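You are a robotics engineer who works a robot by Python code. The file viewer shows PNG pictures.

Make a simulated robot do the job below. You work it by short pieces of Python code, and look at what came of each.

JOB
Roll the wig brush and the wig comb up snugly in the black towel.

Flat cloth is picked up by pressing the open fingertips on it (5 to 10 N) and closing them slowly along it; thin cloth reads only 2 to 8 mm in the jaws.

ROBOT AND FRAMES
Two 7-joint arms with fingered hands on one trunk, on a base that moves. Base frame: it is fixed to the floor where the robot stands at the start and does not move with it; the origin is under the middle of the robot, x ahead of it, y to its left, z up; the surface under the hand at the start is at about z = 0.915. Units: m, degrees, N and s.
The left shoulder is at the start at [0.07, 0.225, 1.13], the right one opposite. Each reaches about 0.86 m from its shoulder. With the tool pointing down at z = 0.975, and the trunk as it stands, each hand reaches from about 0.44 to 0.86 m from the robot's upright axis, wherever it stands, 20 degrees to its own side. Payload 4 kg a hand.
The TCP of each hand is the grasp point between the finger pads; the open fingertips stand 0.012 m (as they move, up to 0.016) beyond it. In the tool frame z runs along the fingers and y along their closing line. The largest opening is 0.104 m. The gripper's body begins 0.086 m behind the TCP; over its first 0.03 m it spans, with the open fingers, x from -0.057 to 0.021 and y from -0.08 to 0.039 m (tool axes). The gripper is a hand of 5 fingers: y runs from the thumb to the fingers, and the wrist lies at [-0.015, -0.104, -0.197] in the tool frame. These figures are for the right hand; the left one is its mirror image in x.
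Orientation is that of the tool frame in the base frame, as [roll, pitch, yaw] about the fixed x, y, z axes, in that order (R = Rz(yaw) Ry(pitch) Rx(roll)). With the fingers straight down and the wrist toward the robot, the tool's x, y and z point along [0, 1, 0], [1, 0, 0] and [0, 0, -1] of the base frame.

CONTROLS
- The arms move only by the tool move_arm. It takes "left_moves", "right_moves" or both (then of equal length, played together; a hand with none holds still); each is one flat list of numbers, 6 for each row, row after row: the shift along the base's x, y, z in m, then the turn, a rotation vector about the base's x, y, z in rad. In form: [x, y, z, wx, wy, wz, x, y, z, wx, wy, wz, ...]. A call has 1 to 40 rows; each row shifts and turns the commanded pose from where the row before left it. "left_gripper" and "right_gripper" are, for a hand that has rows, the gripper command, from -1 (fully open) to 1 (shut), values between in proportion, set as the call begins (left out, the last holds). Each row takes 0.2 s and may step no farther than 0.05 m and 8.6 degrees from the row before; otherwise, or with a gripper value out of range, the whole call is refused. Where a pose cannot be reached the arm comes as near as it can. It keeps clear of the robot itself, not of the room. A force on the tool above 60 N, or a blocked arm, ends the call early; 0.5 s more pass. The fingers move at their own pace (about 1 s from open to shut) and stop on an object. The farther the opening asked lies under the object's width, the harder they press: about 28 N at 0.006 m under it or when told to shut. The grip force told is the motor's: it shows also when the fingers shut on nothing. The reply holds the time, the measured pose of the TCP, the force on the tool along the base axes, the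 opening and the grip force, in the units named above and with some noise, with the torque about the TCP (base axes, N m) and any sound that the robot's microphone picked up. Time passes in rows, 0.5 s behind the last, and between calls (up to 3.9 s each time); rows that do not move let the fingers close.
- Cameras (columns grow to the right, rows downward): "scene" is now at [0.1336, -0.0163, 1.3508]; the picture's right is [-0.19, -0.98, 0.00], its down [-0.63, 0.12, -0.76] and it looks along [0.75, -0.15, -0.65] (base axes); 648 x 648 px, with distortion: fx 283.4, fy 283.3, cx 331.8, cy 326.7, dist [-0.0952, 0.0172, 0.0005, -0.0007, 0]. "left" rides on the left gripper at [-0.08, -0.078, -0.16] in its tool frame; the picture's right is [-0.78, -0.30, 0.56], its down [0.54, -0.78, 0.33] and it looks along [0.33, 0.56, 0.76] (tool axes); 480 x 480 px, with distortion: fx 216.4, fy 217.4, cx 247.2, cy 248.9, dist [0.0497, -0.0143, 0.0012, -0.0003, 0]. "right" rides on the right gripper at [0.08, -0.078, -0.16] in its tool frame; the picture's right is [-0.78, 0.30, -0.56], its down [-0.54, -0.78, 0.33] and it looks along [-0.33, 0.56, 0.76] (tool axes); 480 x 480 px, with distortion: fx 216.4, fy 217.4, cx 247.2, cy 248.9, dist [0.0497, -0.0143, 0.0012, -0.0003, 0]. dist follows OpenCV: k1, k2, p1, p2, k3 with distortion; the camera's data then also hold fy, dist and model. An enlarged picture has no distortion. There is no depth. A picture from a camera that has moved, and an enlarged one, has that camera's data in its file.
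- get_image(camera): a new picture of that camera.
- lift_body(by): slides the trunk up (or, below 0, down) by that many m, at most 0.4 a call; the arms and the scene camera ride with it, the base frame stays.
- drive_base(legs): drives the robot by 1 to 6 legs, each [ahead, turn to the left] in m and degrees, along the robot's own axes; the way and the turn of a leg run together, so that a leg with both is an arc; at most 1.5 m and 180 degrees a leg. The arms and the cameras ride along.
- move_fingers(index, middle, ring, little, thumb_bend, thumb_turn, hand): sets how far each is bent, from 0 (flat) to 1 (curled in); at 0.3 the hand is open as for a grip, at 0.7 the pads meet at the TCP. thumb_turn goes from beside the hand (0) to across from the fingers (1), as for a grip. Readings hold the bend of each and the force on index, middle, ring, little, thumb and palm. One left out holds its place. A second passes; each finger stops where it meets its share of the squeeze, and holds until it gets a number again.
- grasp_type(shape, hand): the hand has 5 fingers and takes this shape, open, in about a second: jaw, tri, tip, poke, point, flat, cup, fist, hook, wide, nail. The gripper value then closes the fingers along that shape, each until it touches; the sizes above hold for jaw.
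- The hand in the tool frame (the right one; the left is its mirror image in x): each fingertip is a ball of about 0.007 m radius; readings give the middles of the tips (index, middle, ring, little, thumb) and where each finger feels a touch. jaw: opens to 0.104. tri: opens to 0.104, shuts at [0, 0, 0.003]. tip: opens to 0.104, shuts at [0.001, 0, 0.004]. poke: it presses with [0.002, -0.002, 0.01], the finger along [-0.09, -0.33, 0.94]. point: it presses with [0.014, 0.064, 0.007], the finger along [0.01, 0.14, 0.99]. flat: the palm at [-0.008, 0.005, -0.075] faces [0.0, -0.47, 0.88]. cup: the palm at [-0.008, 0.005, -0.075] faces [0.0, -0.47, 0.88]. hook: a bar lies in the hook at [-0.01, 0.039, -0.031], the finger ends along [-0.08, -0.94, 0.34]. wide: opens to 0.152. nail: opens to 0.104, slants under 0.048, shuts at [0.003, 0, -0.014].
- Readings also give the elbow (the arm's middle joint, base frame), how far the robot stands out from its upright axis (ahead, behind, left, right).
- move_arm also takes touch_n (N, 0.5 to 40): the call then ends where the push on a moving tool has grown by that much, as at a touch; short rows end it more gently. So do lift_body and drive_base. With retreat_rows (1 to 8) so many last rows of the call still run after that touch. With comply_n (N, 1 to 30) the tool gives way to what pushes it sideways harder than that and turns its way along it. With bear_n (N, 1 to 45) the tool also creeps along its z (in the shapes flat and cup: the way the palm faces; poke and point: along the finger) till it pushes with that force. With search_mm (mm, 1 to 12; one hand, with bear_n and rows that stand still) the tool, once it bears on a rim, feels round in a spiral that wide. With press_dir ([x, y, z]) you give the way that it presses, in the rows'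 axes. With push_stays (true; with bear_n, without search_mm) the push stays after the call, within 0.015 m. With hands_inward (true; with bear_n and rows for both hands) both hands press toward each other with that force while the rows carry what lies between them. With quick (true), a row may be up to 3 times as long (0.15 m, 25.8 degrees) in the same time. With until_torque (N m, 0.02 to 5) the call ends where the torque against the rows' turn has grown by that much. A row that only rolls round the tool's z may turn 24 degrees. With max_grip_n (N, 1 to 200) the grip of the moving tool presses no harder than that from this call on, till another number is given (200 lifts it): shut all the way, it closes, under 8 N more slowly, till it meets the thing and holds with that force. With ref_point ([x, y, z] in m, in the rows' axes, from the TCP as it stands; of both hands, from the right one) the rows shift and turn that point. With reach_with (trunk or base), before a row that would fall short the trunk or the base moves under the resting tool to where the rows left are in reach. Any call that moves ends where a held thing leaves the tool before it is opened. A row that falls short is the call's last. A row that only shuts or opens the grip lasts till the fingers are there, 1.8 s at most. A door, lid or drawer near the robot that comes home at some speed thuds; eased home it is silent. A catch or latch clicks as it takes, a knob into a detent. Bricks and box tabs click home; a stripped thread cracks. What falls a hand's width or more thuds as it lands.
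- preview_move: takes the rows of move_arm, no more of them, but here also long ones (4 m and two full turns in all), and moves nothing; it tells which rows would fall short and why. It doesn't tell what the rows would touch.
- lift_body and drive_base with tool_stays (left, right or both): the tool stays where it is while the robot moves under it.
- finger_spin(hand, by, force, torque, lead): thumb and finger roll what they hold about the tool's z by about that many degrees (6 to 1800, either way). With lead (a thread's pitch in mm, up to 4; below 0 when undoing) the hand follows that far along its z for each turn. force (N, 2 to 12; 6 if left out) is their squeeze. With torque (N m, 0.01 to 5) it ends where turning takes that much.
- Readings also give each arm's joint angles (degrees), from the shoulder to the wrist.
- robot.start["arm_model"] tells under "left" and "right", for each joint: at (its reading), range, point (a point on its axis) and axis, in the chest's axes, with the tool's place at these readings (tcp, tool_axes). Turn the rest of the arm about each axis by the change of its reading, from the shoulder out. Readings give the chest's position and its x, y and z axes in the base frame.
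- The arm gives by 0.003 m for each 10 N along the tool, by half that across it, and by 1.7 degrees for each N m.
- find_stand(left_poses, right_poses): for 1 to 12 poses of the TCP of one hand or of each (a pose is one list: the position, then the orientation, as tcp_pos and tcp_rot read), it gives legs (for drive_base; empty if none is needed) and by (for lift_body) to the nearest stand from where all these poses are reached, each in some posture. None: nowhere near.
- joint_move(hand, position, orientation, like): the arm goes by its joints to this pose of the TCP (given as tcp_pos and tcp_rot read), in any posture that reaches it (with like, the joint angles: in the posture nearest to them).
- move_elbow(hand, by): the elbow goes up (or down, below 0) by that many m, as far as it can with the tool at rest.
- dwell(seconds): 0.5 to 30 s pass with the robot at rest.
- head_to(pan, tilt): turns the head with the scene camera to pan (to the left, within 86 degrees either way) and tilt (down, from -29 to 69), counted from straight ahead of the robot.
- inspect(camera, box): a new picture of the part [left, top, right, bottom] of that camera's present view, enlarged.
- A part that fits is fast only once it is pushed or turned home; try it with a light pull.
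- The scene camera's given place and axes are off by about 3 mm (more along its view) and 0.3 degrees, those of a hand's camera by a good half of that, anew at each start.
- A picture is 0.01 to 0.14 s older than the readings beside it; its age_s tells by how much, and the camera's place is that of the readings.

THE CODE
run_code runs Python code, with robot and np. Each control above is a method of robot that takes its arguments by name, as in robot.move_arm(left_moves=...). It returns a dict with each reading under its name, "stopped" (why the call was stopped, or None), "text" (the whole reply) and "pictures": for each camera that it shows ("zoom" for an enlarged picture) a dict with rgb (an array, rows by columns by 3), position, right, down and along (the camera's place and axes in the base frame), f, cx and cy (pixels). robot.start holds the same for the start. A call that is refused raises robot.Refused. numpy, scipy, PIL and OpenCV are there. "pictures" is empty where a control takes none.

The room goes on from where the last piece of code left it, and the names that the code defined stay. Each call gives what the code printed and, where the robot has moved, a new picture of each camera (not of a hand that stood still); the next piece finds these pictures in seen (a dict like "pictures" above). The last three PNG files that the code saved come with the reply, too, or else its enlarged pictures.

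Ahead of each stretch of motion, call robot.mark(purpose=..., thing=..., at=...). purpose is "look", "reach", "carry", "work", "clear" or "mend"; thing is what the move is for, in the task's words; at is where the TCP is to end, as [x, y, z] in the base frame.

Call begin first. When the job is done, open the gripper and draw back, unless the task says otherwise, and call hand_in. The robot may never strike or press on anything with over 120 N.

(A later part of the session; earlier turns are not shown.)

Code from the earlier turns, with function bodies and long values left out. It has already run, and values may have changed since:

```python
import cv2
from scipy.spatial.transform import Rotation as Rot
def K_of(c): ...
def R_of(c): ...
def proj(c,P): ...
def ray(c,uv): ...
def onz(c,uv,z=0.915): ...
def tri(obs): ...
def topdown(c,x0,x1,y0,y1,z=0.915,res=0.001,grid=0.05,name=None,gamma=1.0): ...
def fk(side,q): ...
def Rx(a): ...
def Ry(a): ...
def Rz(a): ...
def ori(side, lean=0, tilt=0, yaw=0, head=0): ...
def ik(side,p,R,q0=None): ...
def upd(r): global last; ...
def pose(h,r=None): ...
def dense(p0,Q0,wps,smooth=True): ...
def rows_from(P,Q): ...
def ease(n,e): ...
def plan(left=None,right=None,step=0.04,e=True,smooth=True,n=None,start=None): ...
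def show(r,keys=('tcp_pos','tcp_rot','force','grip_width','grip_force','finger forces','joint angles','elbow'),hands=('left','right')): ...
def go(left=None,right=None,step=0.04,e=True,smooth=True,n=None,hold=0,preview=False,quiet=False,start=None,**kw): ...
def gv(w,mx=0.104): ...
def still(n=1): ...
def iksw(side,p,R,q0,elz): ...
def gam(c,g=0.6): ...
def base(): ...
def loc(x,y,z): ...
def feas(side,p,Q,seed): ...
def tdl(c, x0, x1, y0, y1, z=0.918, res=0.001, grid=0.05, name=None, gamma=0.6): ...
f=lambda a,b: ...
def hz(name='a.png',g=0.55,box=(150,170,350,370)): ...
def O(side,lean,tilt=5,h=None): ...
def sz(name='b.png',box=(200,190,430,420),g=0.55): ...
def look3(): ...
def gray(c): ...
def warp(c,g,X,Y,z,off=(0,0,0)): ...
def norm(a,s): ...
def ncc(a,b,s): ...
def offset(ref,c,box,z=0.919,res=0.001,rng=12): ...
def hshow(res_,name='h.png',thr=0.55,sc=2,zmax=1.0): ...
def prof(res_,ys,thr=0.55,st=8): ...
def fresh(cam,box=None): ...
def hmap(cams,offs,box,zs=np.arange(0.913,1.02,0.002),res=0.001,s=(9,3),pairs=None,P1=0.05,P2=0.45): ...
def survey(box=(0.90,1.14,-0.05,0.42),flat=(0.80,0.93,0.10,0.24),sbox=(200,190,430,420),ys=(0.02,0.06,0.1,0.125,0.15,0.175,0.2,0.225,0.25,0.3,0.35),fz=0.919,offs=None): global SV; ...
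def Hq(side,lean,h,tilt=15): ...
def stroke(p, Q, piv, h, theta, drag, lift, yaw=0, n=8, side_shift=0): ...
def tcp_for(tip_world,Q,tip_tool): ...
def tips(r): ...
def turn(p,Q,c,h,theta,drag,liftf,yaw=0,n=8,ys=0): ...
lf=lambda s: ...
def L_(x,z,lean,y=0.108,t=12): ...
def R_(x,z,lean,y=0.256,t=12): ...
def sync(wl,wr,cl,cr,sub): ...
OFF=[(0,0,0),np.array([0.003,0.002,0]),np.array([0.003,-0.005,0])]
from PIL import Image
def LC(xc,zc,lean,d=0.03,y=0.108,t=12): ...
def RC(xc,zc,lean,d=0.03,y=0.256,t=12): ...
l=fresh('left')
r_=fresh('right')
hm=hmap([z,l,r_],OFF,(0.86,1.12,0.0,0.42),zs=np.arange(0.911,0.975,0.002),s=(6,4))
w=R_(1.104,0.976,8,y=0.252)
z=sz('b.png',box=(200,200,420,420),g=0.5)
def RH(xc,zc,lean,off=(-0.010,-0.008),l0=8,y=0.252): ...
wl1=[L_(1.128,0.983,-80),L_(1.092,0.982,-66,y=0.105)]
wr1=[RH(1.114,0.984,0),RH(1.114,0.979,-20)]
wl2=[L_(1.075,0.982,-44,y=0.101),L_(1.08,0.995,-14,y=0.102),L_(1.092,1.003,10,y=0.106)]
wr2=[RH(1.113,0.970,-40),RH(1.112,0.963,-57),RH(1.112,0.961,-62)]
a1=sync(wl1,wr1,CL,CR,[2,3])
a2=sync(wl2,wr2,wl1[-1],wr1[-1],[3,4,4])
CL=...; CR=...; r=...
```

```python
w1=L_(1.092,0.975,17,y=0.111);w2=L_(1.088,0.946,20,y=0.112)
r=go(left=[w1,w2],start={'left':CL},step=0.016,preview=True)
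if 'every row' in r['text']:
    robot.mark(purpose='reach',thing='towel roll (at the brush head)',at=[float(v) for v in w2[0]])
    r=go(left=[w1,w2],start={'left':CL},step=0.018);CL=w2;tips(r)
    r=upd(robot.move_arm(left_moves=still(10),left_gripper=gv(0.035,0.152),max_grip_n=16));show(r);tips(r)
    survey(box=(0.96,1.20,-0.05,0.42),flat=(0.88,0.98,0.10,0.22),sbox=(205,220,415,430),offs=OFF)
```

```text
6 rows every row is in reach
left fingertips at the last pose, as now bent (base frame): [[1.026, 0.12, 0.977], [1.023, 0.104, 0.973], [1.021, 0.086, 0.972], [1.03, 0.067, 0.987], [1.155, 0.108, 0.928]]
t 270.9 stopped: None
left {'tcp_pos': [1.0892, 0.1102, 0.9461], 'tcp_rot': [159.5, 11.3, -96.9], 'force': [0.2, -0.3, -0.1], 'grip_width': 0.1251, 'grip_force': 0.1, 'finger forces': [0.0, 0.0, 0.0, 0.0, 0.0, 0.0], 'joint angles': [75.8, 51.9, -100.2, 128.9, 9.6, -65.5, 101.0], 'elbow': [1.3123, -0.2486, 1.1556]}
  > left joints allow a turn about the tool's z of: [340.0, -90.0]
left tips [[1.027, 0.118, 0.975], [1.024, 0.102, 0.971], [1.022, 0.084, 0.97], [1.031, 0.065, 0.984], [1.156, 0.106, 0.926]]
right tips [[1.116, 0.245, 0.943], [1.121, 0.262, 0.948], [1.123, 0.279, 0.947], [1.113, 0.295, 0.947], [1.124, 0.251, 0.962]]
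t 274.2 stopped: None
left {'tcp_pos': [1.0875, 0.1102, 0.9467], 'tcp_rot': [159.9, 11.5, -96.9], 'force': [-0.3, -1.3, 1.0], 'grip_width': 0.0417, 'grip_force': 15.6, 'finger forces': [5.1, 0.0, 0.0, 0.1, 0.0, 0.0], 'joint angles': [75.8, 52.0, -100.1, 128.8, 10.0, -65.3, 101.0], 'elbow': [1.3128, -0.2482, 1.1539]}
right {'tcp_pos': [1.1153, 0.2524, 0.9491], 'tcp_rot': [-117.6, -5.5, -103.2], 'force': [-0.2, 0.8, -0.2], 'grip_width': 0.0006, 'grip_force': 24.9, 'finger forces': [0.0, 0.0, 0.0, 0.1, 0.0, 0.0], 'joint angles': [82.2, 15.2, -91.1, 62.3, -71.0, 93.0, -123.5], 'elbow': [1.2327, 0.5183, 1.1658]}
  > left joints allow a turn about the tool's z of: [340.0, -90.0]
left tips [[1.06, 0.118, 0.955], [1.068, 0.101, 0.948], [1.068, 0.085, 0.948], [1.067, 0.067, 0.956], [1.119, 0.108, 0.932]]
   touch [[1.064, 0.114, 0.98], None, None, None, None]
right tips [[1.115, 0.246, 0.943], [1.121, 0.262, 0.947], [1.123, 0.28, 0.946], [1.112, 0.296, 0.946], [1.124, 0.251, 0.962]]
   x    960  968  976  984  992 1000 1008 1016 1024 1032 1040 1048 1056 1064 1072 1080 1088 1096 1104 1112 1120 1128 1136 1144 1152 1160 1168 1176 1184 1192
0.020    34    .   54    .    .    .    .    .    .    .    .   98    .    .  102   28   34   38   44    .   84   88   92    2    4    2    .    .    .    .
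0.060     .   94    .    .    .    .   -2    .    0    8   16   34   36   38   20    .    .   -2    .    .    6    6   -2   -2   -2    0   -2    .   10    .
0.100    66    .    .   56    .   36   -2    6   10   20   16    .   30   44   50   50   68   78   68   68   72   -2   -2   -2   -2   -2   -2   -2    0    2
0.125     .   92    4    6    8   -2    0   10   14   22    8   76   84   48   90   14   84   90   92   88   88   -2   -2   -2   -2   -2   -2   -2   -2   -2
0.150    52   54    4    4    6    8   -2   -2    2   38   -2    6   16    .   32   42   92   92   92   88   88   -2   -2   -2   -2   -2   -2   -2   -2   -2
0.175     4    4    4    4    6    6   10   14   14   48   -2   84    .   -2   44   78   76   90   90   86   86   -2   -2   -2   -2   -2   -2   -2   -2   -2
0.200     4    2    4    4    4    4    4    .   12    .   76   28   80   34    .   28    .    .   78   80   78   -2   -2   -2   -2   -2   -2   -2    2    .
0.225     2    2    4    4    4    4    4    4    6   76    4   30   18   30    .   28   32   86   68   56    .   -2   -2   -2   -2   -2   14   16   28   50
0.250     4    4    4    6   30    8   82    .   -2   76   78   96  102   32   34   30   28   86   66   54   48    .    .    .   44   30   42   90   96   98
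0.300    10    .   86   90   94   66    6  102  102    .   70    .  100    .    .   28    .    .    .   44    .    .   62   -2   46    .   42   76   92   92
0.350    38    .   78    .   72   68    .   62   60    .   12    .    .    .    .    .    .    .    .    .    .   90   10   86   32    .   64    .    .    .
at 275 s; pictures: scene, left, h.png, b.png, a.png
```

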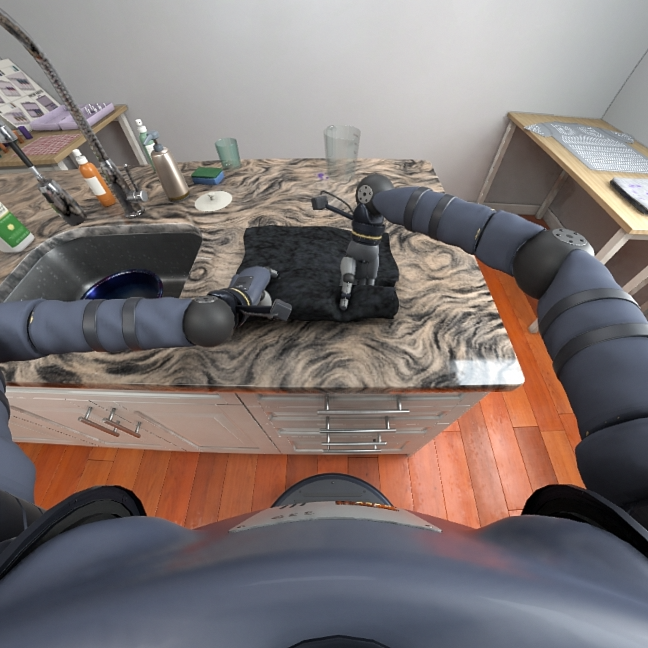

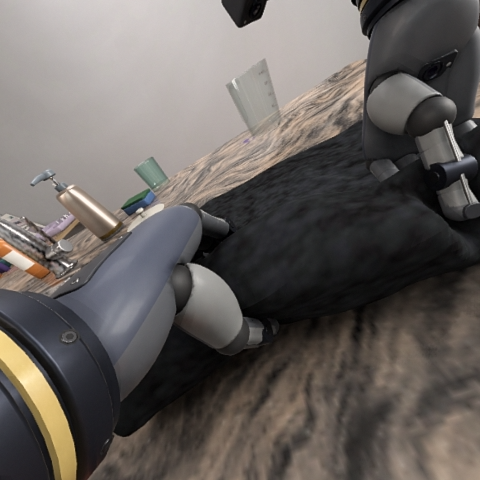

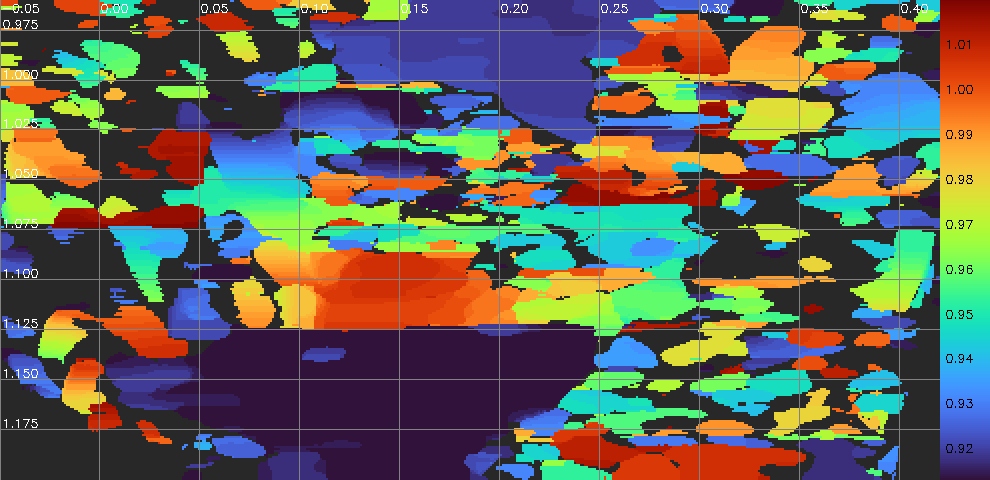

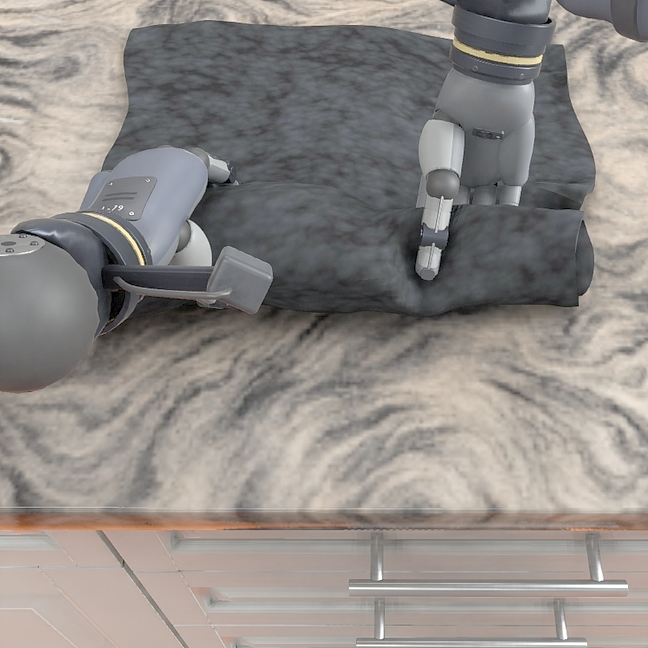

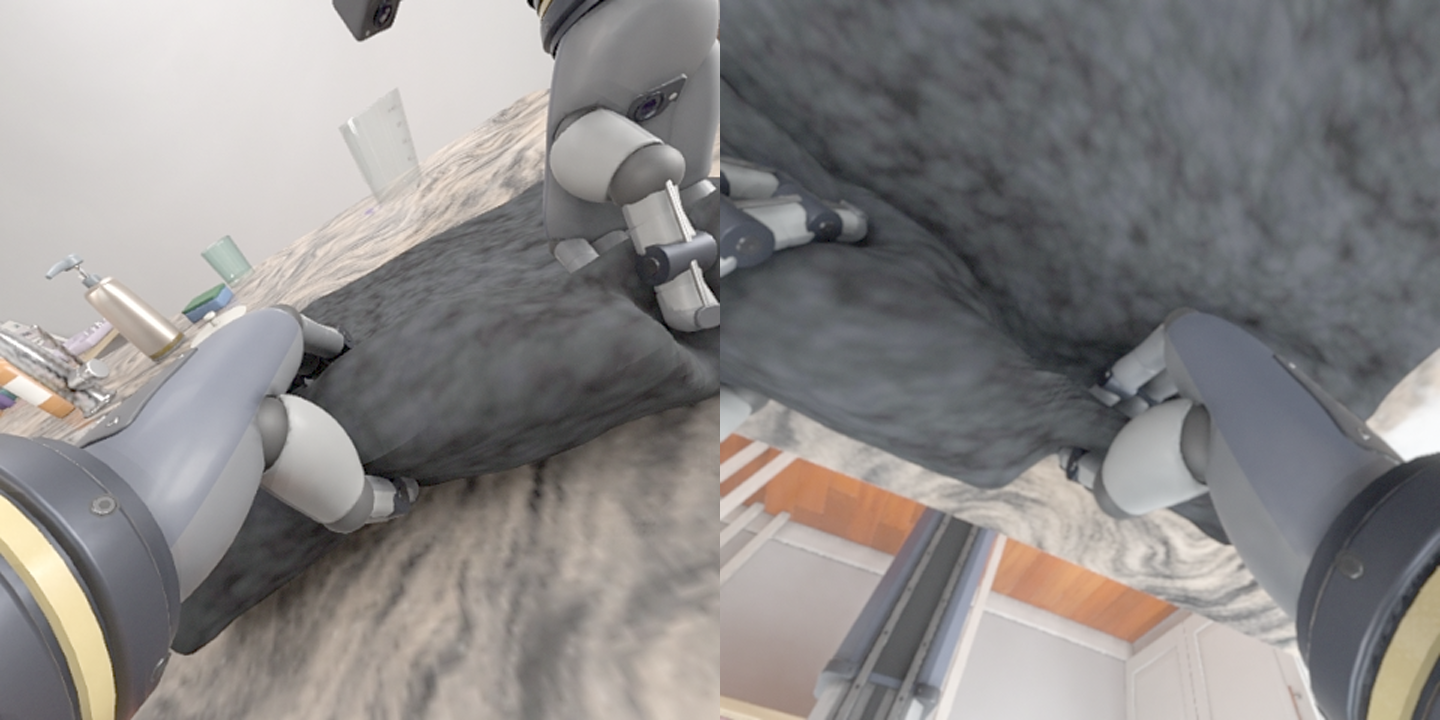

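```python
y=0.112
wl=[LC(1.097,0.9725,12,0.028,y),LC(1.098,0.973,-6,0.028,y),LC(1.100,0.975,-28,0.028,y-0.002),LC(1.103,0.980,-52,0.028,y-0.002),LC(1.105,0.984,-73,0.028,y-0.002),LC(1.106,0.985,-80,0.028,y-0.002)]
yr=0.262
wr=[R_(1.108,0.957,-40,0.254),R_(1.10,0.97,-22,0.258),R_(1.097,0.992,-6,yr),R_(1.10,1.004,4,yr),R_(1.102,1.007,7,yr),R_(1.102,1.007,8,yr)]
a=sync(wl,wr,CL,CR,[3,3,3,3,3,2])
t=robot.preview_move(**a)['text'];print(t)
if 'every row' in t:
    robot.mark(purpose='work',thing='black towel with wig brush and wig comb (roll on)',at=[float(v) for v in wl[-1][0]])
    r=upd(robot.move_arm(**a,right_gripper=gv(0.1)));CL=wl[-1];CR=wr[-1];show(r);tips(r)
    survey(box=(0.96,1.20,-0.05,0.42),flat=(0.88,0.98,0.10,0.22),sbox=(205,220,415,430),offs=OFF)
```

```text
every row is in reach
left fingertips at the last pose, as now bent (base frame): [[1.132, 0.116, 0.954], [1.136, 0.099, 0.964], [1.135, 0.083, 0.965], [1.126, 0.066, 0.964], [1.143, 0.109, 1.016]]
right fingertips at the last pose, as now bent (base frame): [[1.095, 0.256, 1.005], [1.102, 0.272, 1.002], [1.102, 0.289, 1.001], [1.099, 0.306, 1.011], [1.116, 0.261, 1.003]]
t 278.6 stopped: stopped in row 17 (left hand): the held thing left the tool; the commanded pose is now the measured one
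left {'tcp_pos': [1.1334, 0.1103, 0.9793], 'tcp_rot': [-102.5, 3.0, -80.8], 'force': [-0.8, 0.1, -0.5], 'grip_width': 0.0341, 'grip_force': 0.0, 'finger forces': [0.1, 0.0, 0.0, 0.0, 0.0, 0.0], 'joint angles': [82.1, 23.9, -93.0, 59.9, 118.8, -106.5, 49.0], 'elbow': [1.2242, -0.1137, 1.1739]}
right {'tcp_pos': [1.1012, 0.2609, 1.0081], 'tcp_rot': [172.1, -12.1, -91.0], 'force': [0.1, 0.0, 0.0], 'grip_width': 0.0955, 'grip_force': 0.0, 'finger forces': [0.0, 0.1, 0.0, 0.0, 0.1, 0.0], 'joint angles': [93.2, 33.9, -100.3, 122.7, -139.0, 73.7, -76.8], 'elbow': [1.2686, 0.6167, 1.2287]}
  > left joints allow a turn about the tool's z of: [100.0, -40.0]
  > right joints allow a turn about the tool's z of: [290.0, -60.0]
  > stopped in row 17 (left hand): the held thing left the tool; the commanded pose is now the measured one
left tips [[1.13, 0.117, 0.953], [1.134, 0.101, 0.954], [1.131, 0.083, 0.953], [1.123, 0.067, 0.954], [1.142, 0.11, 1.003]]
right tips [[1.045, 0.257, 1.015], [1.044, 0.273, 1.01], [1.043, 0.29, 1.011], [1.05, 0.308, 1.024], [1.157, 0.258, 0.998]]
   x    960  968  976  984  992 1000 1008 1016 1024 1032 1040 1048 1056 1064 1072 1080 1088 1096 1104 1112 1120 1128 1136 1144 1152 1160 1168 1176 1184 1192
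0.020    78   38   40   40   42   46   50   68   70    2    2    .    .    .   28    .    .    .    .    .    .   10   12   52    6    0   84    .    .   48
0.060     .    8    .   22   22   14   14   30    2    6   92    2   48    .   44   44    .   -2   86   88   92    .   96   82    .    .    .    .    .    .
0.100     4    2    4    2    6   10   12    .   98   84   90   38   32   58   40   82   94  102   34   40   92    2   24    .   -2    .    .   10   28   28
0.125     4    4    4    4    4    2    2    2    4    4    2    2   46   46   48   54   52   58   62   60   58   60   60   56   52    2   26   30    .    .
0.150     4    4    2    4    4    4    4    2    2    2    2    2    2    2   54   -2   52   54   56   56   56   62   60   58   54   46   42   38   30   32
0.175     2    4    4    4    4    4    4    2    2    4    4    4    2    .    .    .   48   54   58   58   56   64   64   62   54   50   44   40   34   28
0.200     2    4    4    4    4    4    4    2    2    2    2    2    2    .   24    .   54   60   58   58   56   66   64   64   60   50   44   38   34   12
0.225     8    2    4    6    6    4    4    2    2    2    4    2    0   18   28    6   52   60   64   66   58   68   66   64   58   48   42   36    8    8
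0.250     8    6    8    6    6    4    6    4    2    8    0   -2   16   16   36    .   54   62   64   60   62   62   48   48    .   46   40   20    6    4
0.300     .    6   14   22    .   50   58   64    .    .    .    .    .   20    4    .   54   18   66    .    .    .    .    .   24   22   22    2    2    2
0.350    38    .   62   66   72    .    .    .    .    .    .    .   26    .    .    .    .   -2   56   -2    .   26   26    4    6    2    4    2    2    .
at 279 s; pictures: scene, right, left, h.png, b.png, a.png
```

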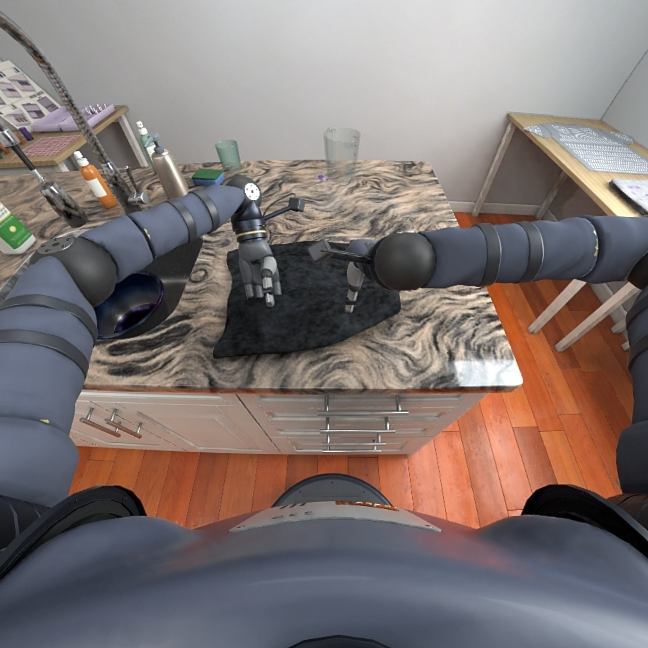

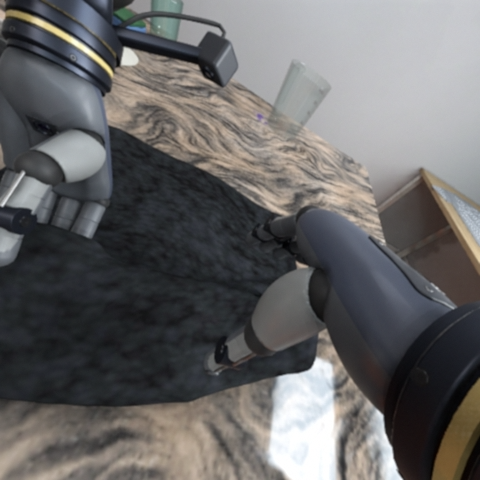

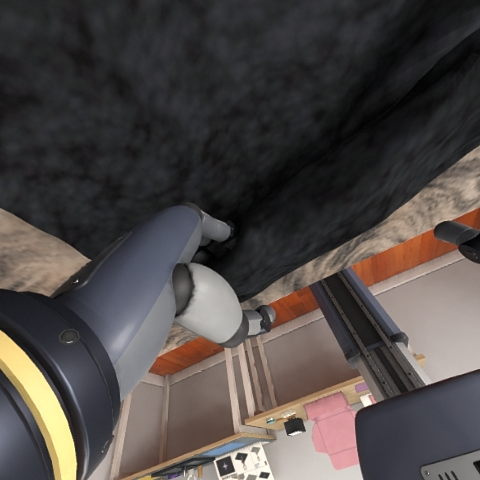

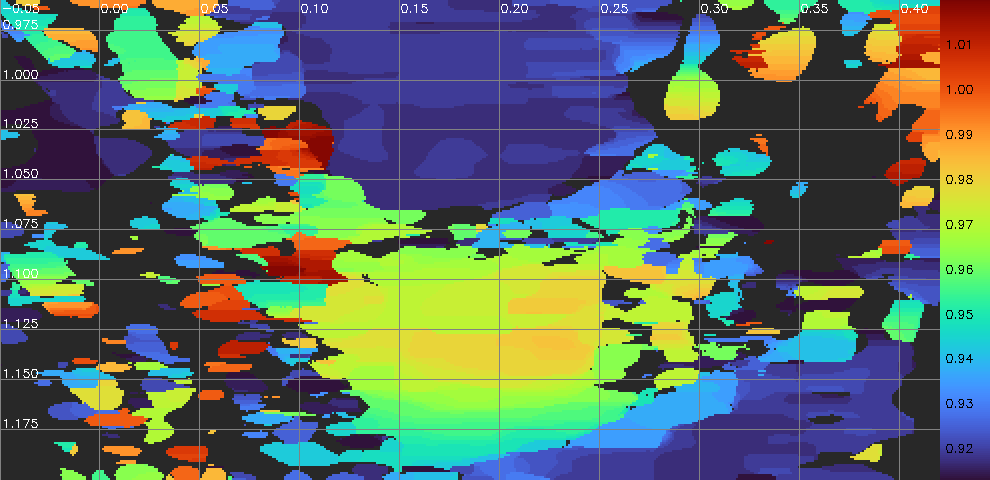

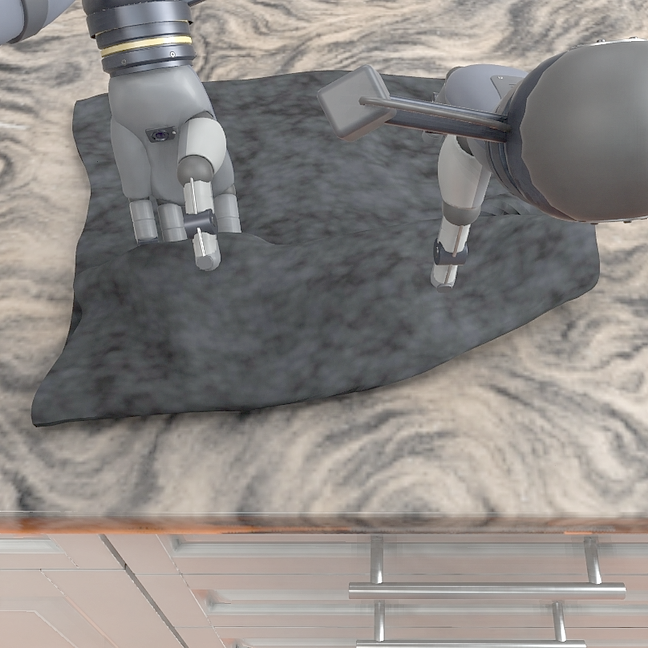

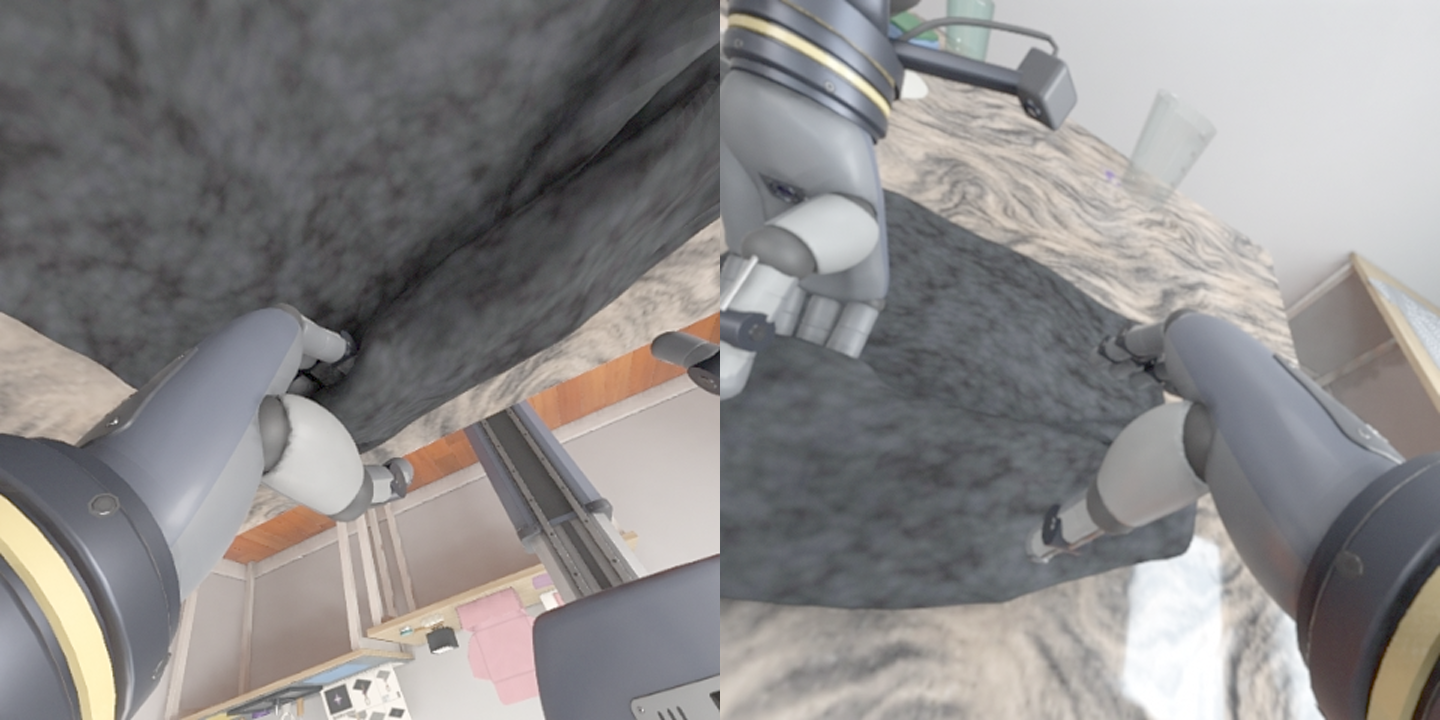

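```python
CL=pose('left');CR=pose('right')
z=fresh('scene',(200,215,420,435));l=fresh('left');r_=fresh('right')
ol=offset(z,l,(0.99,1.06,0.13,0.22),0.919);orr=offset(z,r_,(0.92,1.05,0.12,0.22),0.919);print(ol,orr,OFF)
hm=hmap([z,l,r_],[(0,0,0),OFF[1],orr[0]],(1.02,1.26,-0.05,0.42),zs=np.arange(0.911,1.0,0.002));hshow(hm,thr=0.45,zmax=1.0);prof(hm,(0.0,0.03,0.06,0.08,0.1,0.125,0.15,0.175,0.2,0.225,0.25,0.275,0.3,0.35),thr=0.45)
Image.fromarray(np.hstack([tdl(z,0.8,1.26,-0.06,0.44,z=0.92,res=0.0008,gamma=0.5)])).save('a.png')
zz=sz('b.png',box=(205,270,325,390),g=0.45)
```

```text
(array([0.002, 0.002, 0.   ]), 0.9108195) (array([ 0.003, -0.005,  0.   ]), 0.933978) [(0, 0, 0), array([0.003, 0.002, 0.   ]), array([ 0.003, -0.005,  0.   ])]
   x   1020 1028 1036 1044 1052 1060 1068 1076 1084 1092 1100 1108 1116 1124 1132 1140 1148 1156 1164 1172 1180 1188 1196 1204 1212 1220 1228 1236 1244 1252
0.000     4    .    2   -4   -2    .    .    .    .    .    .    .    .    .    .    .   26   62   62   12    .    .   40   66   38    .    .   36    0   26
0.030     4   22    .   28    .    .    .    .    .    .    .    .    .    .   10   12    .   56   56   54    .    .    .    .   52    .   44   24    .    .
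0.060     6    6    0    .   46   50   34   44   78   20   50   84    .    .    .   80    .   84    .    .    .    .    .    .   38   18    .   18   -4   -4
0.080     .    6   -4    .    .   52   48   44    .    .   32   36   10    6   -4    .    .    .    .    8    .    .    .   12    .    8   52   -2   -4   -4
0.100     .   80   74   78   34   68   48   80   82    .   36   36   60    .    .    .   -2    .    .   10   10   28   10   12   12   24    .    .   -4   -4
0.125     4    4    4    2   46   44   46   48    .   50   62   60   58   56   62   56   52   44    0   30   -2   30    .    8   14    .   54   -4   -4   -4
0.150     2    2    2    2    0    2   46   54    .   54   54   56   56   62   62   60   56   50   44   40   36   32    8    8    8    .   -2   -4   -4   -4
0.175     2    2    4    4    2    2    .   44   48   52   54   58   58   56   64   64   60   52   48   40   36   32    6    6    8    6   -4   -4   -4   -4
0.200     2    2    4    2    2    2   10   24    .   54   58   58   58   56   64   64   60   52   46   40   36   12    8    4    6    6   -4   -4   -4   -4
0.225     2    2    4    2    2   16   28   30   52    .   64   64   58   66   68   64   58   52   44   38   28    8    6    4    6    6   -4   -4   -4   -4
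0.250     2    2   12    0   14   16   36    .   52   54   64    .   60   62    .   48   50   48   44   36   20    4    4    4    4    2   -4   -4   -4   -4
0.275     2   10   28   32   12   12   36   48   12   12   68   54   56    .    .    .   14   34   22   22   20    4    4    4    4    2   -4   -4   -4   -4
0.300     8    .    .   36    2   20    .    .    .   18   62    .    .    .   46    0   26   22   22    2    2    2    2    2   -4   -4   -4   -4   -4   -4
0.350    48    .    .    .    .    .    .   34    .    .    2    .   -4    .   26   -2    6    4    4    2    4    4    .   -2   -4   -4   -4   -4   -4   -4
at 279 s; pictures: h.png, a.png, b.png
```

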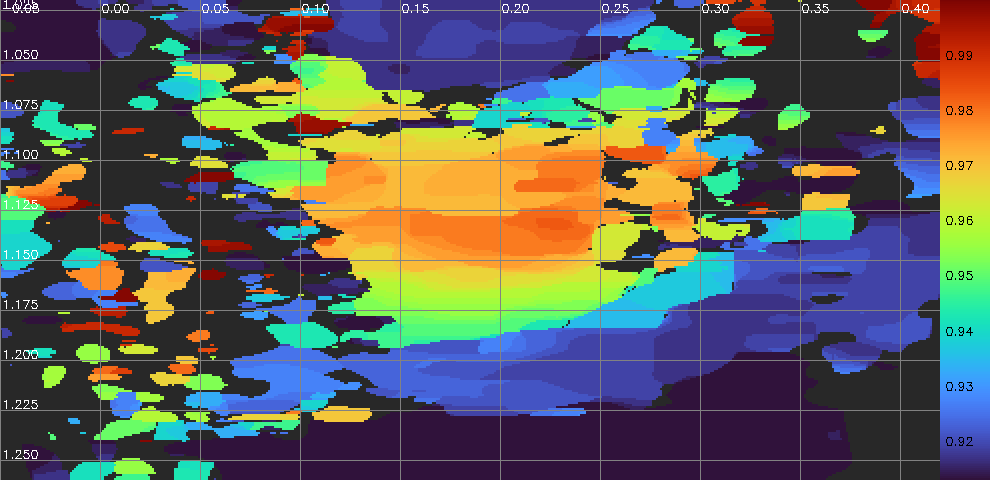

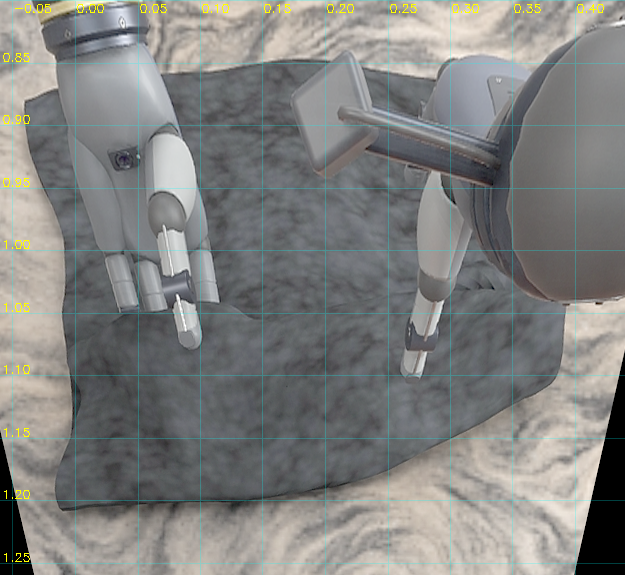

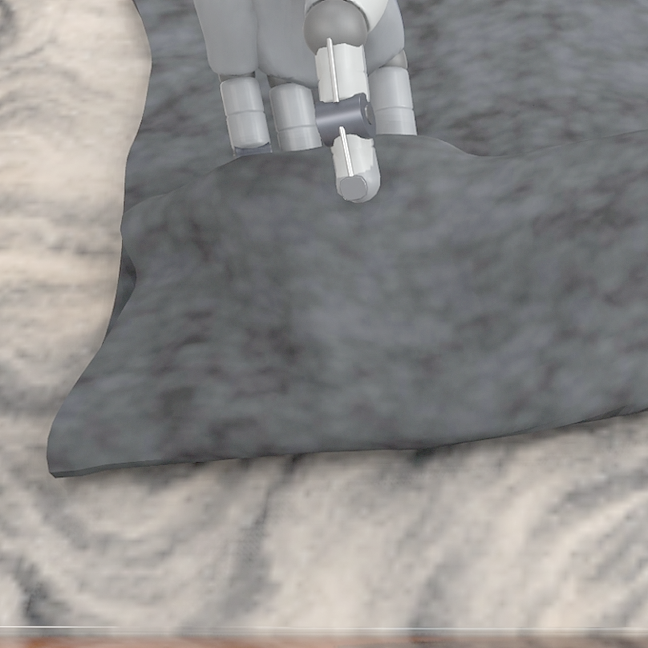

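```python
wl1=[L_(1.083,0.978,-62,y=0.112)];wr1=[R_(1.104,1.012,8,0.278)]
wl2=[L_(1.075,1.0,-42,y=0.118),L_(1.11,1.022,-16,y=0.13),L_(1.135,1.02,2,y=0.138)]
wr2=[R_(1.108,1.016,7,0.29),R_(1.11,1.018,6,0.292),R_(1.11,1.018,6,0.292)]
a1=sync(wl1,wr1,CL,CR,[3]);a2=sync(wl2,wr2,wl1[-1],wr1[-1],[3,4,3])
t=robot.preview_move(left_moves=a1['left_moves']+a2['left_moves'],right_moves=a1['right_moves']+a2['right_moves'])['text'];print(t)
if 'every row' in t:
    robot.mark(purpose='mend',thing='towel roll (new hold at the brush head)',at=[float(v) for v in wl2[-1][0]])
    r=upd(robot.move_arm(**a1));show(r)
    if not r['stopped']:
        CL,CR=wl1[-1],wr1[-1]
        r=upd(robot.move_arm(**a2,left_gripper=gv(0.125,0.152)));show(r);CL,CR=wl2[-1],wr2[-1]
    tips(r)
    survey(box=(1.0,1.24,-0.05,0.42),flat=(0.92,1.02,0.12,0.24),sbox=(200,215,420,435),ys=(0.0,0.03,0.06,0.08,0.1,0.125,0.15,0.175,0.2,0.225,0.25,0.275,0.3,0.35))
```

```text
every row is in reach
left fingertips at the last pose, as now bent (base frame): [[1.11, 0.146, 1.02], [1.109, 0.129, 1.016], [1.109, 0.113, 1.017], [1.106, 0.095, 1.025], [1.16, 0.137, 1.018]]
right fingertips at the last pose, as now bent (base frame): [[1.053, 0.289, 1.022], [1.052, 0.306, 1.018], [1.053, 0.322, 1.019], [1.058, 0.34, 1.033], [1.166, 0.29, 1.011]]
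t 279.9 stopped: None
left {'tcp_pos': [1.08, 0.1122, 0.98], 'tcp_rot': [-117.8, 5.5, -82.1], 'force': [-0.3, 0.3, -0.7], 'grip_width': 0.0342, 'grip_force': 0.1, 'finger forces': [0.0, 0.0, 0.0, 0.0, 0.0, 0.1], 'joint angles': [85.3, 23.1, -91.9, 58.4, 109.9, -98.7, 44.9], 'elbow': [1.217, -0.1117, 1.1893]}
right {'tcp_pos': [1.1032, 0.2798, 1.0124], 'tcp_rot': [172.1, -12.1, -91.0], 'force': [0.5, -0.4, -0.5], 'grip_width': 0.0955, 'grip_force': 0.1, 'finger forces': [0.0, 0.0, 0.2, 0.0, 0.0, 0.1], 'joint angles': [93.8, 37.2, -100.3, 124.4, -138.5, 72.7, -78.2], 'elbow': [1.2815, 0.6325, 1.2313]}
  > left joints allow a turn about the tool's z of: [90.0, -50.0]
  > right joints allow a turn about the tool's z of: [290.0, -50.0]
t 282.5 stopped: None
left {'tcp_pos': [1.1345, 0.1377, 1.0209], 'tcp_rot': [177.9, 12.0, -93.0], 'force': [-1.0, 0.5, 0.1], 'grip_width': 0.1202, 'grip_force': 0.1, 'finger forces': [0.0, 0.0, 0.0, 0.0, 0.0, 0.0], 'joint angles': [94.2, 47.1, -96.3, 131.3, 50.7, -73.0, 95.0], 'elbow': [1.2811, -0.2294, 1.2307]}
right {'tcp_pos': [1.1087, 0.2925, 1.0175], 'tcp_rot': [174.0, -12.1, -91.3], 'force': [0.1, 0.5, -0.1], 'grip_width': 0.0955, 'grip_force': 0.0, 'finger forces': [0.0, 0.1, 0.0, 0.1, 0.0, 0.0], 'joint angles': [95.2, 40.0, -99.6, 125.6, -134.7, 72.1, -80.5], 'elbow': [1.2914, 0.6439, 1.2389]}
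  > left joints allow a turn about the tool's z of: [240.0, -90.0]
  > right joints allow a turn about the tool's z of: [290.0, -50.0]
left tips [[1.067, 0.146, 1.026], [1.063, 0.13, 1.023], [1.063, 0.112, 1.023], [1.066, 0.093, 1.04], [1.205, 0.134, 1.022]]
right tips [[1.052, 0.289, 1.022], [1.051, 0.305, 1.018], [1.051, 0.322, 1.018], [1.057, 0.34, 1.032], [1.165, 0.29, 1.009]]
(array([0.   , 0.004, 0.   ]), 0.8140088) (array([ 0.001, -0.006,  0.   ]), 0.85894066)
   x   1000 1008 1016 1024 1032 1040 1048 1056 1064 1072 1080 1088 1096 1104 1112 1120 1128 1136 1144 1152 1160 1168 1176 1184 1192 1200 1208 1216 1224 1232
0.000     2   12    4    .    .   18   18   12   20    .   34   42   36   -2    8   10   10   10   16   20   22   20   20   40   22   22    4    0    0    0
0.030    68   12    6   10   12    4   18   74   80   30   38   48    .    .    .    .    .    .   20   24   24   24   24   24   24   22   -2    0    0    0
0.060    10   10   10   10   10   10   12    .    .    .    .    .    .    .    .    .    .    .   88   14    .    .   28   28   26   26    0    0    0    0
0.080    10   10   10   12    6   10   10   10   84   94    .    .    .    .    .    .    .    .    .   16   40    .    .   68   62    .    0    0    0    0
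0.100    10    8   10   10    8   12   14   26    .    .   72    6   74   30   60   44    .   44   52    6   40   48   30   68    .    .    0    0    0    0
0.125     8    8    8    8    8   12   10    .    .   50   56   56   60   58   60   48   58   50    .    .    .   32   32   42   48    2   -2    0   -2   -2
0.150     4    6    8    8    8    8   10   12   10    .   52   52   54   56   60   60   62   54   52   46   38   34   32   28    2    2   -2   -2   -2    0
0.175     4    6    8    6    8    8   10   12   14  100   90    .    .   58   60   60   62   58   56   48   42   36   32   26    2    0    0    0    0    0
0.200     6    6    6    6    6    8   12    8    .    .   96  102   58   60   60   60   60   60   56   48   44   36   32   38    4    0    0    0    0   -2
0.225     6    6    6    4    6    8    6   10    .    .  104  102   58   60   60   60   62   60   56   50   40   36   40    2    2    0    0    0    0   -2
0.250     6    6    4    6    8    0    4   14   28   44   50   56   56   56   58   62   56   56   50   42   40   36   40    0    2    0    0    0    0    0
0.275     6    6    4    8   14    2   12   24   38   50   52   54   54   50   50   50   50   42   40   38   40   26    2    0    2    6    6    0    8    8
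0.300     0    6   12    8    4   16   28   40   46   50   52   54   30   32   52   50   64   38   40   16   16    0    4    4    6    6    6    .    6    .
0.350     6    8   18   22   28   30   50   54   56   16   24   56   56   54   52   40    .    .    .   12    8    8    8    8    8    6    6    6    4    .
at 282 s; pictures: scene, right, left, h.png, b.png, a.png
```

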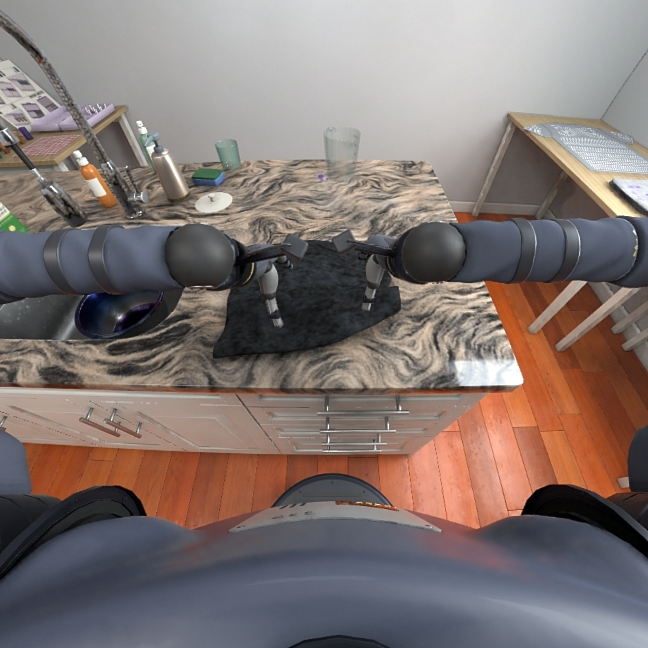

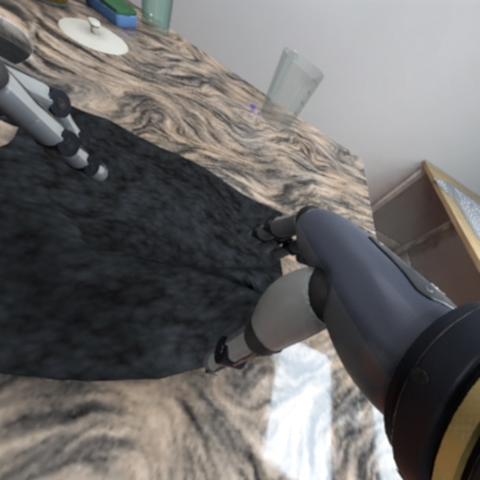

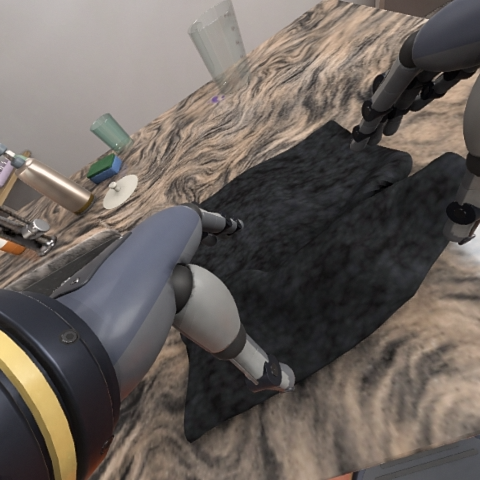

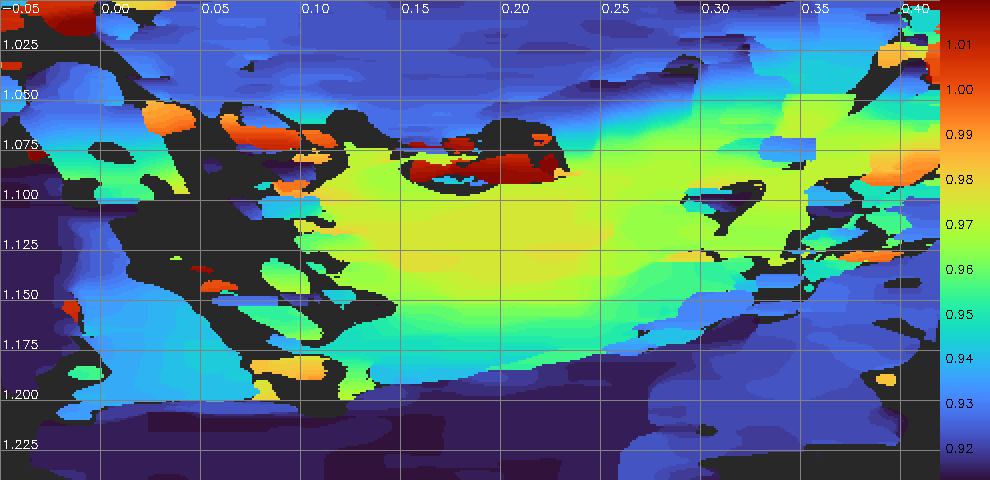

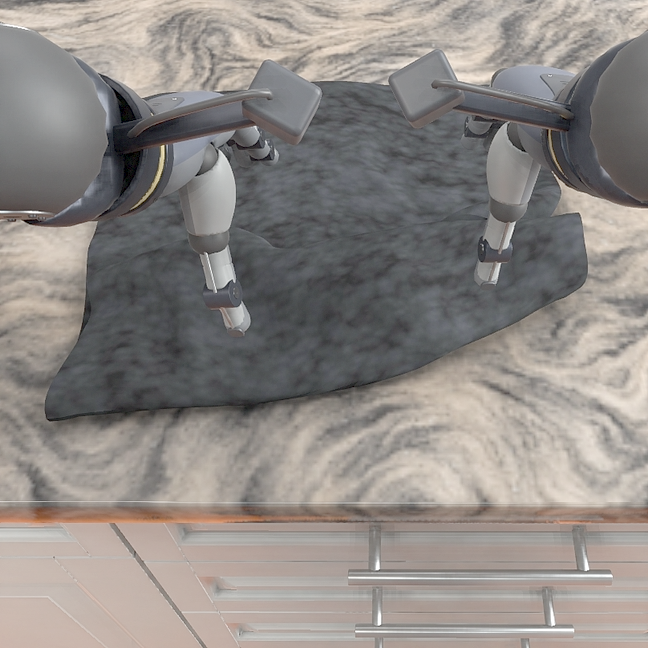

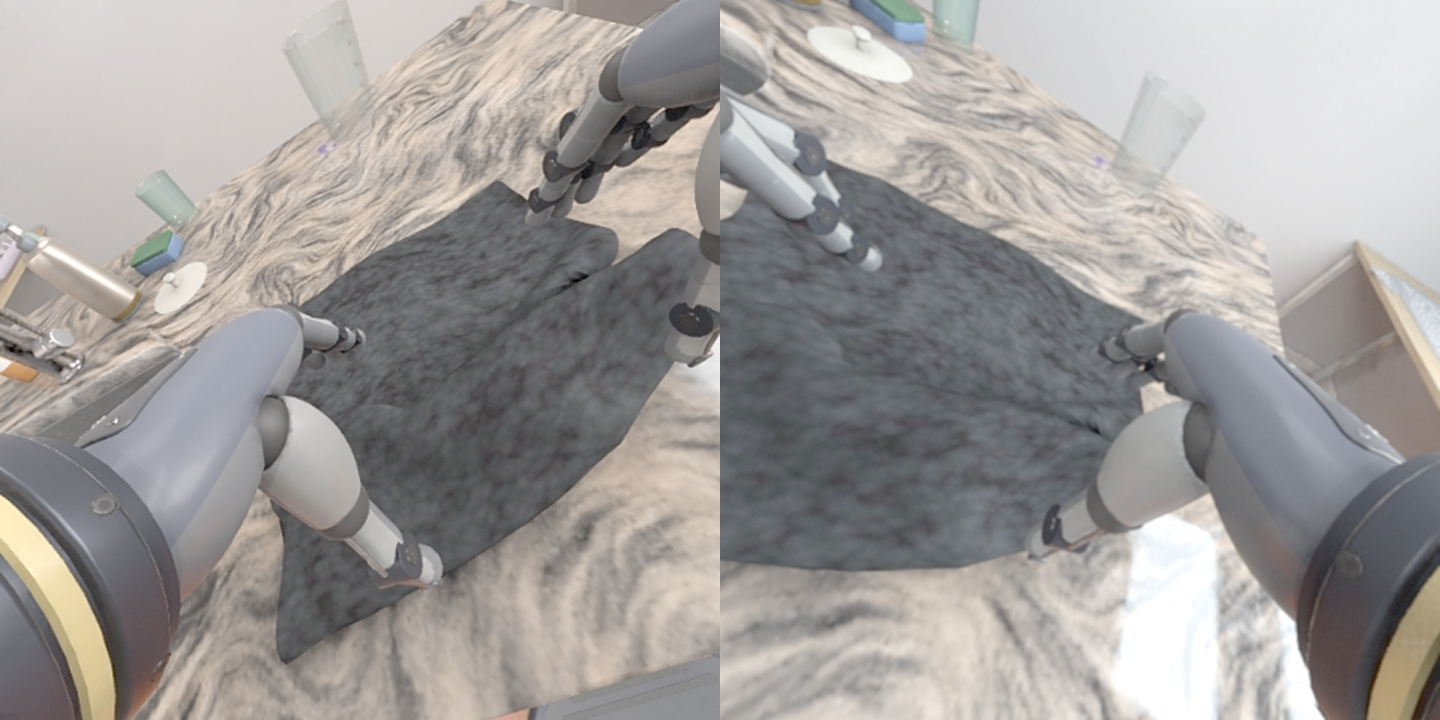

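```python
h=182
for lean,x,zz in ((10,1.105,0.934),(5,1.105,0.934),(-30,1.12,0.945),(-60,1.135,0.96),(-80,1.14,0.98),(-88,1.14,0.985)):
    wl=L_(x,zz,lean,0.045);wr=R_(x,zz,lean,0.195)
    a={s+'_moves':[float(v) for v in np.r_[w[0]-c[0],Rot.from_matrix(w[1]@c[1].T).as_rotvec()]] for s,w,c in (('left',wl,CL),('right',wr,CR))}
    print(lean,robot.preview_move(**a)['text'].split('\n')[0:-2])
z=SV['z'];l=SV['l'];r_=SV['r']
Image.fromarray(np.hstack([tdl(c,0.8,1.26,-0.08,0.44,z=0.92,res=0.0009,gamma=0.5) for c in (z,l,r_)])).save('a.png')
# finer map from enlarged hand pictures
l2=fresh('left',(230,130,480,380));r2=fresh('right',(0,160,260,420));z2=fresh('scene',(260,260,400,370))
hm=hmap([z2,l2,r2],SV['offs'],(1.02,1.22,0.10,0.40),zs=np.arange(0.915,0.99,0.001),s=(6,3));
X,Y,Z,S=hm[:4]
import matplotlib;matplotlib.use('Agg');import matplotlib.pyplot as plt
fig,ax=plt.subplots(figsize=(12,8));m=ax.pcolormesh(Y,X,np.where(S>0.45,(Z-0.915)*1000,np.nan),cmap='nipy_spectral',vmin=20,vmax=68);ax.invert_yaxis();ax.set_aspect(1);plt.colorbar(m);plt.tight_layout();plt.savefig('b.png')
```

```text
10 ['every row is in reach']
5 ['every row is in reach']
-30 ['every row is in reach']
-60 ['every row is in reach']
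-80 ['every row is in reach']
-88 ['every row is in reach']
Traceback (most recent call last):
  File "code91", line 12, in <module>
    import matplotlib;matplotlib.use('Agg');import matplotlib.pyplot as plt
    ^^^^^^^^^^^^^^^^^
ModuleNotFoundError: No module named 'matplotlib'
at 282 s; pictures: scene, a.png
```

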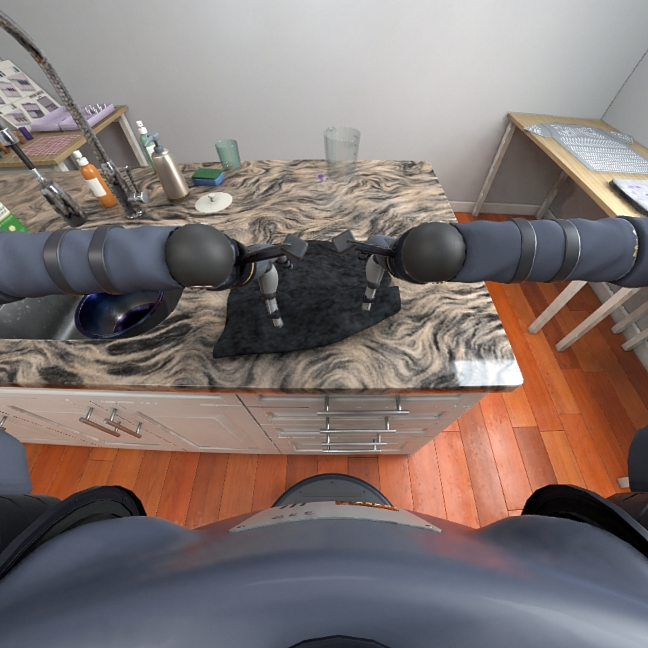

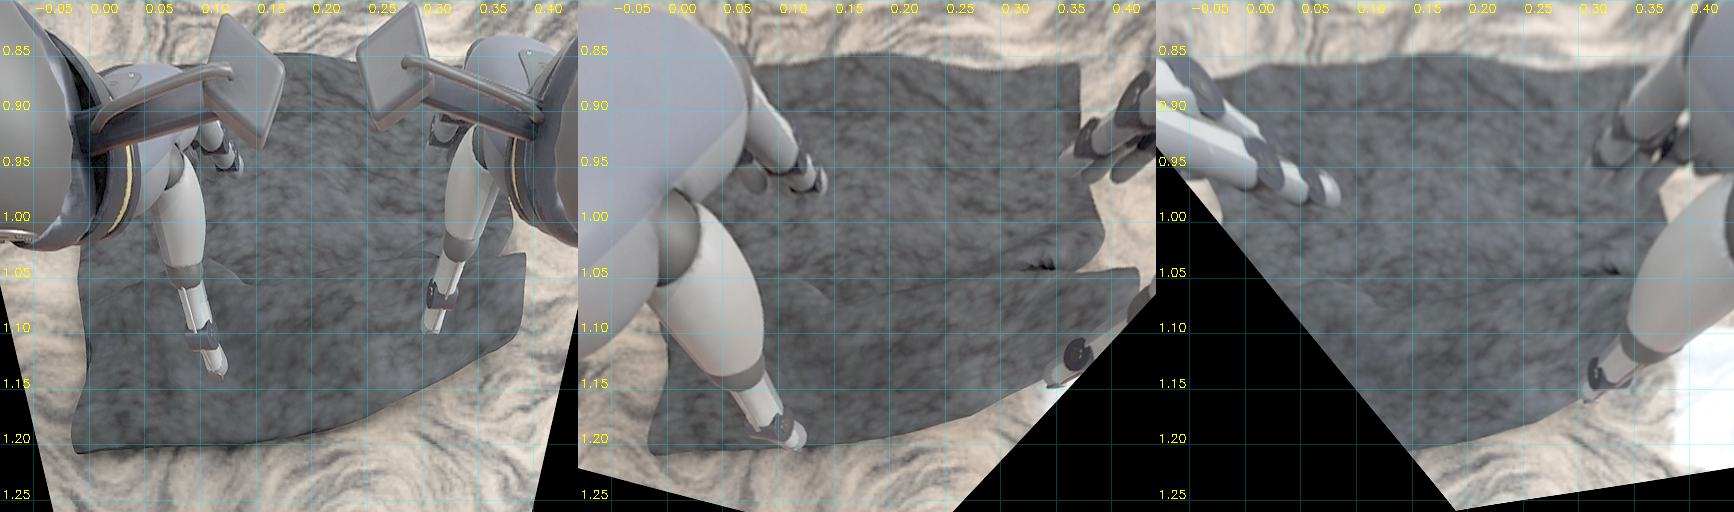

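```python
def fine(hm,lo=20,hi=68,thr=0.45,name='b.png',k=4):
    X,Y,Z,S=hm[:4];v=((Z-0.915)*1000-lo)/(hi-lo)
    im=cv2.applyColorMap((np.clip(v,0,1)*255).astype(np.uint8),cv2.COLORMAP_TURBO)[:,:,::-1].copy();im[S<thr]=40
    im=cv2.resize(im,None,fx=k,fy=k,interpolation=cv2.INTER_NEAREST);x0,y0=X[0,0],Y[0,0]
    for x in np.arange(np.ceil(x0/0.025)*0.025,X.max(),0.025):
        j=int((x-x0)*1000*k);cv2.line(im,(0,j),(im.shape[1],j),(150,150,150),1);cv2.putText(im,'%.3f'%x,(2,j-2),0,0.45,(255,255,255),1)
    for y in np.arange(np.ceil(y0/0.025)*0.025,Y.max(),0.025):
        j=int((y-y0)*1000*k);cv2.line(im,(j,0),(j,im.shape[0]),(150,150,150),1);cv2.putText(im,'%.3f'%y,(j+1,12),0,0.45,(255,255,255),1)
    Image.fromarray(im).save(name)
fine(hm)
a=fresh('left',(360,100,480,220));b=fresh('scene',(350,260,410,320))
Image.fromarray(np.hstack([cv2.resize(gam(c,0.45),(700,700),interpolation=cv2.INTER_CUBIC) for c in (a,b)])).save('a.png');print(a['rgb'].shape,b['rgb'].shape)
```

```text
(480, 480, 3) (648, 648, 3)
at 282 s; pictures: b.png, a.png
```

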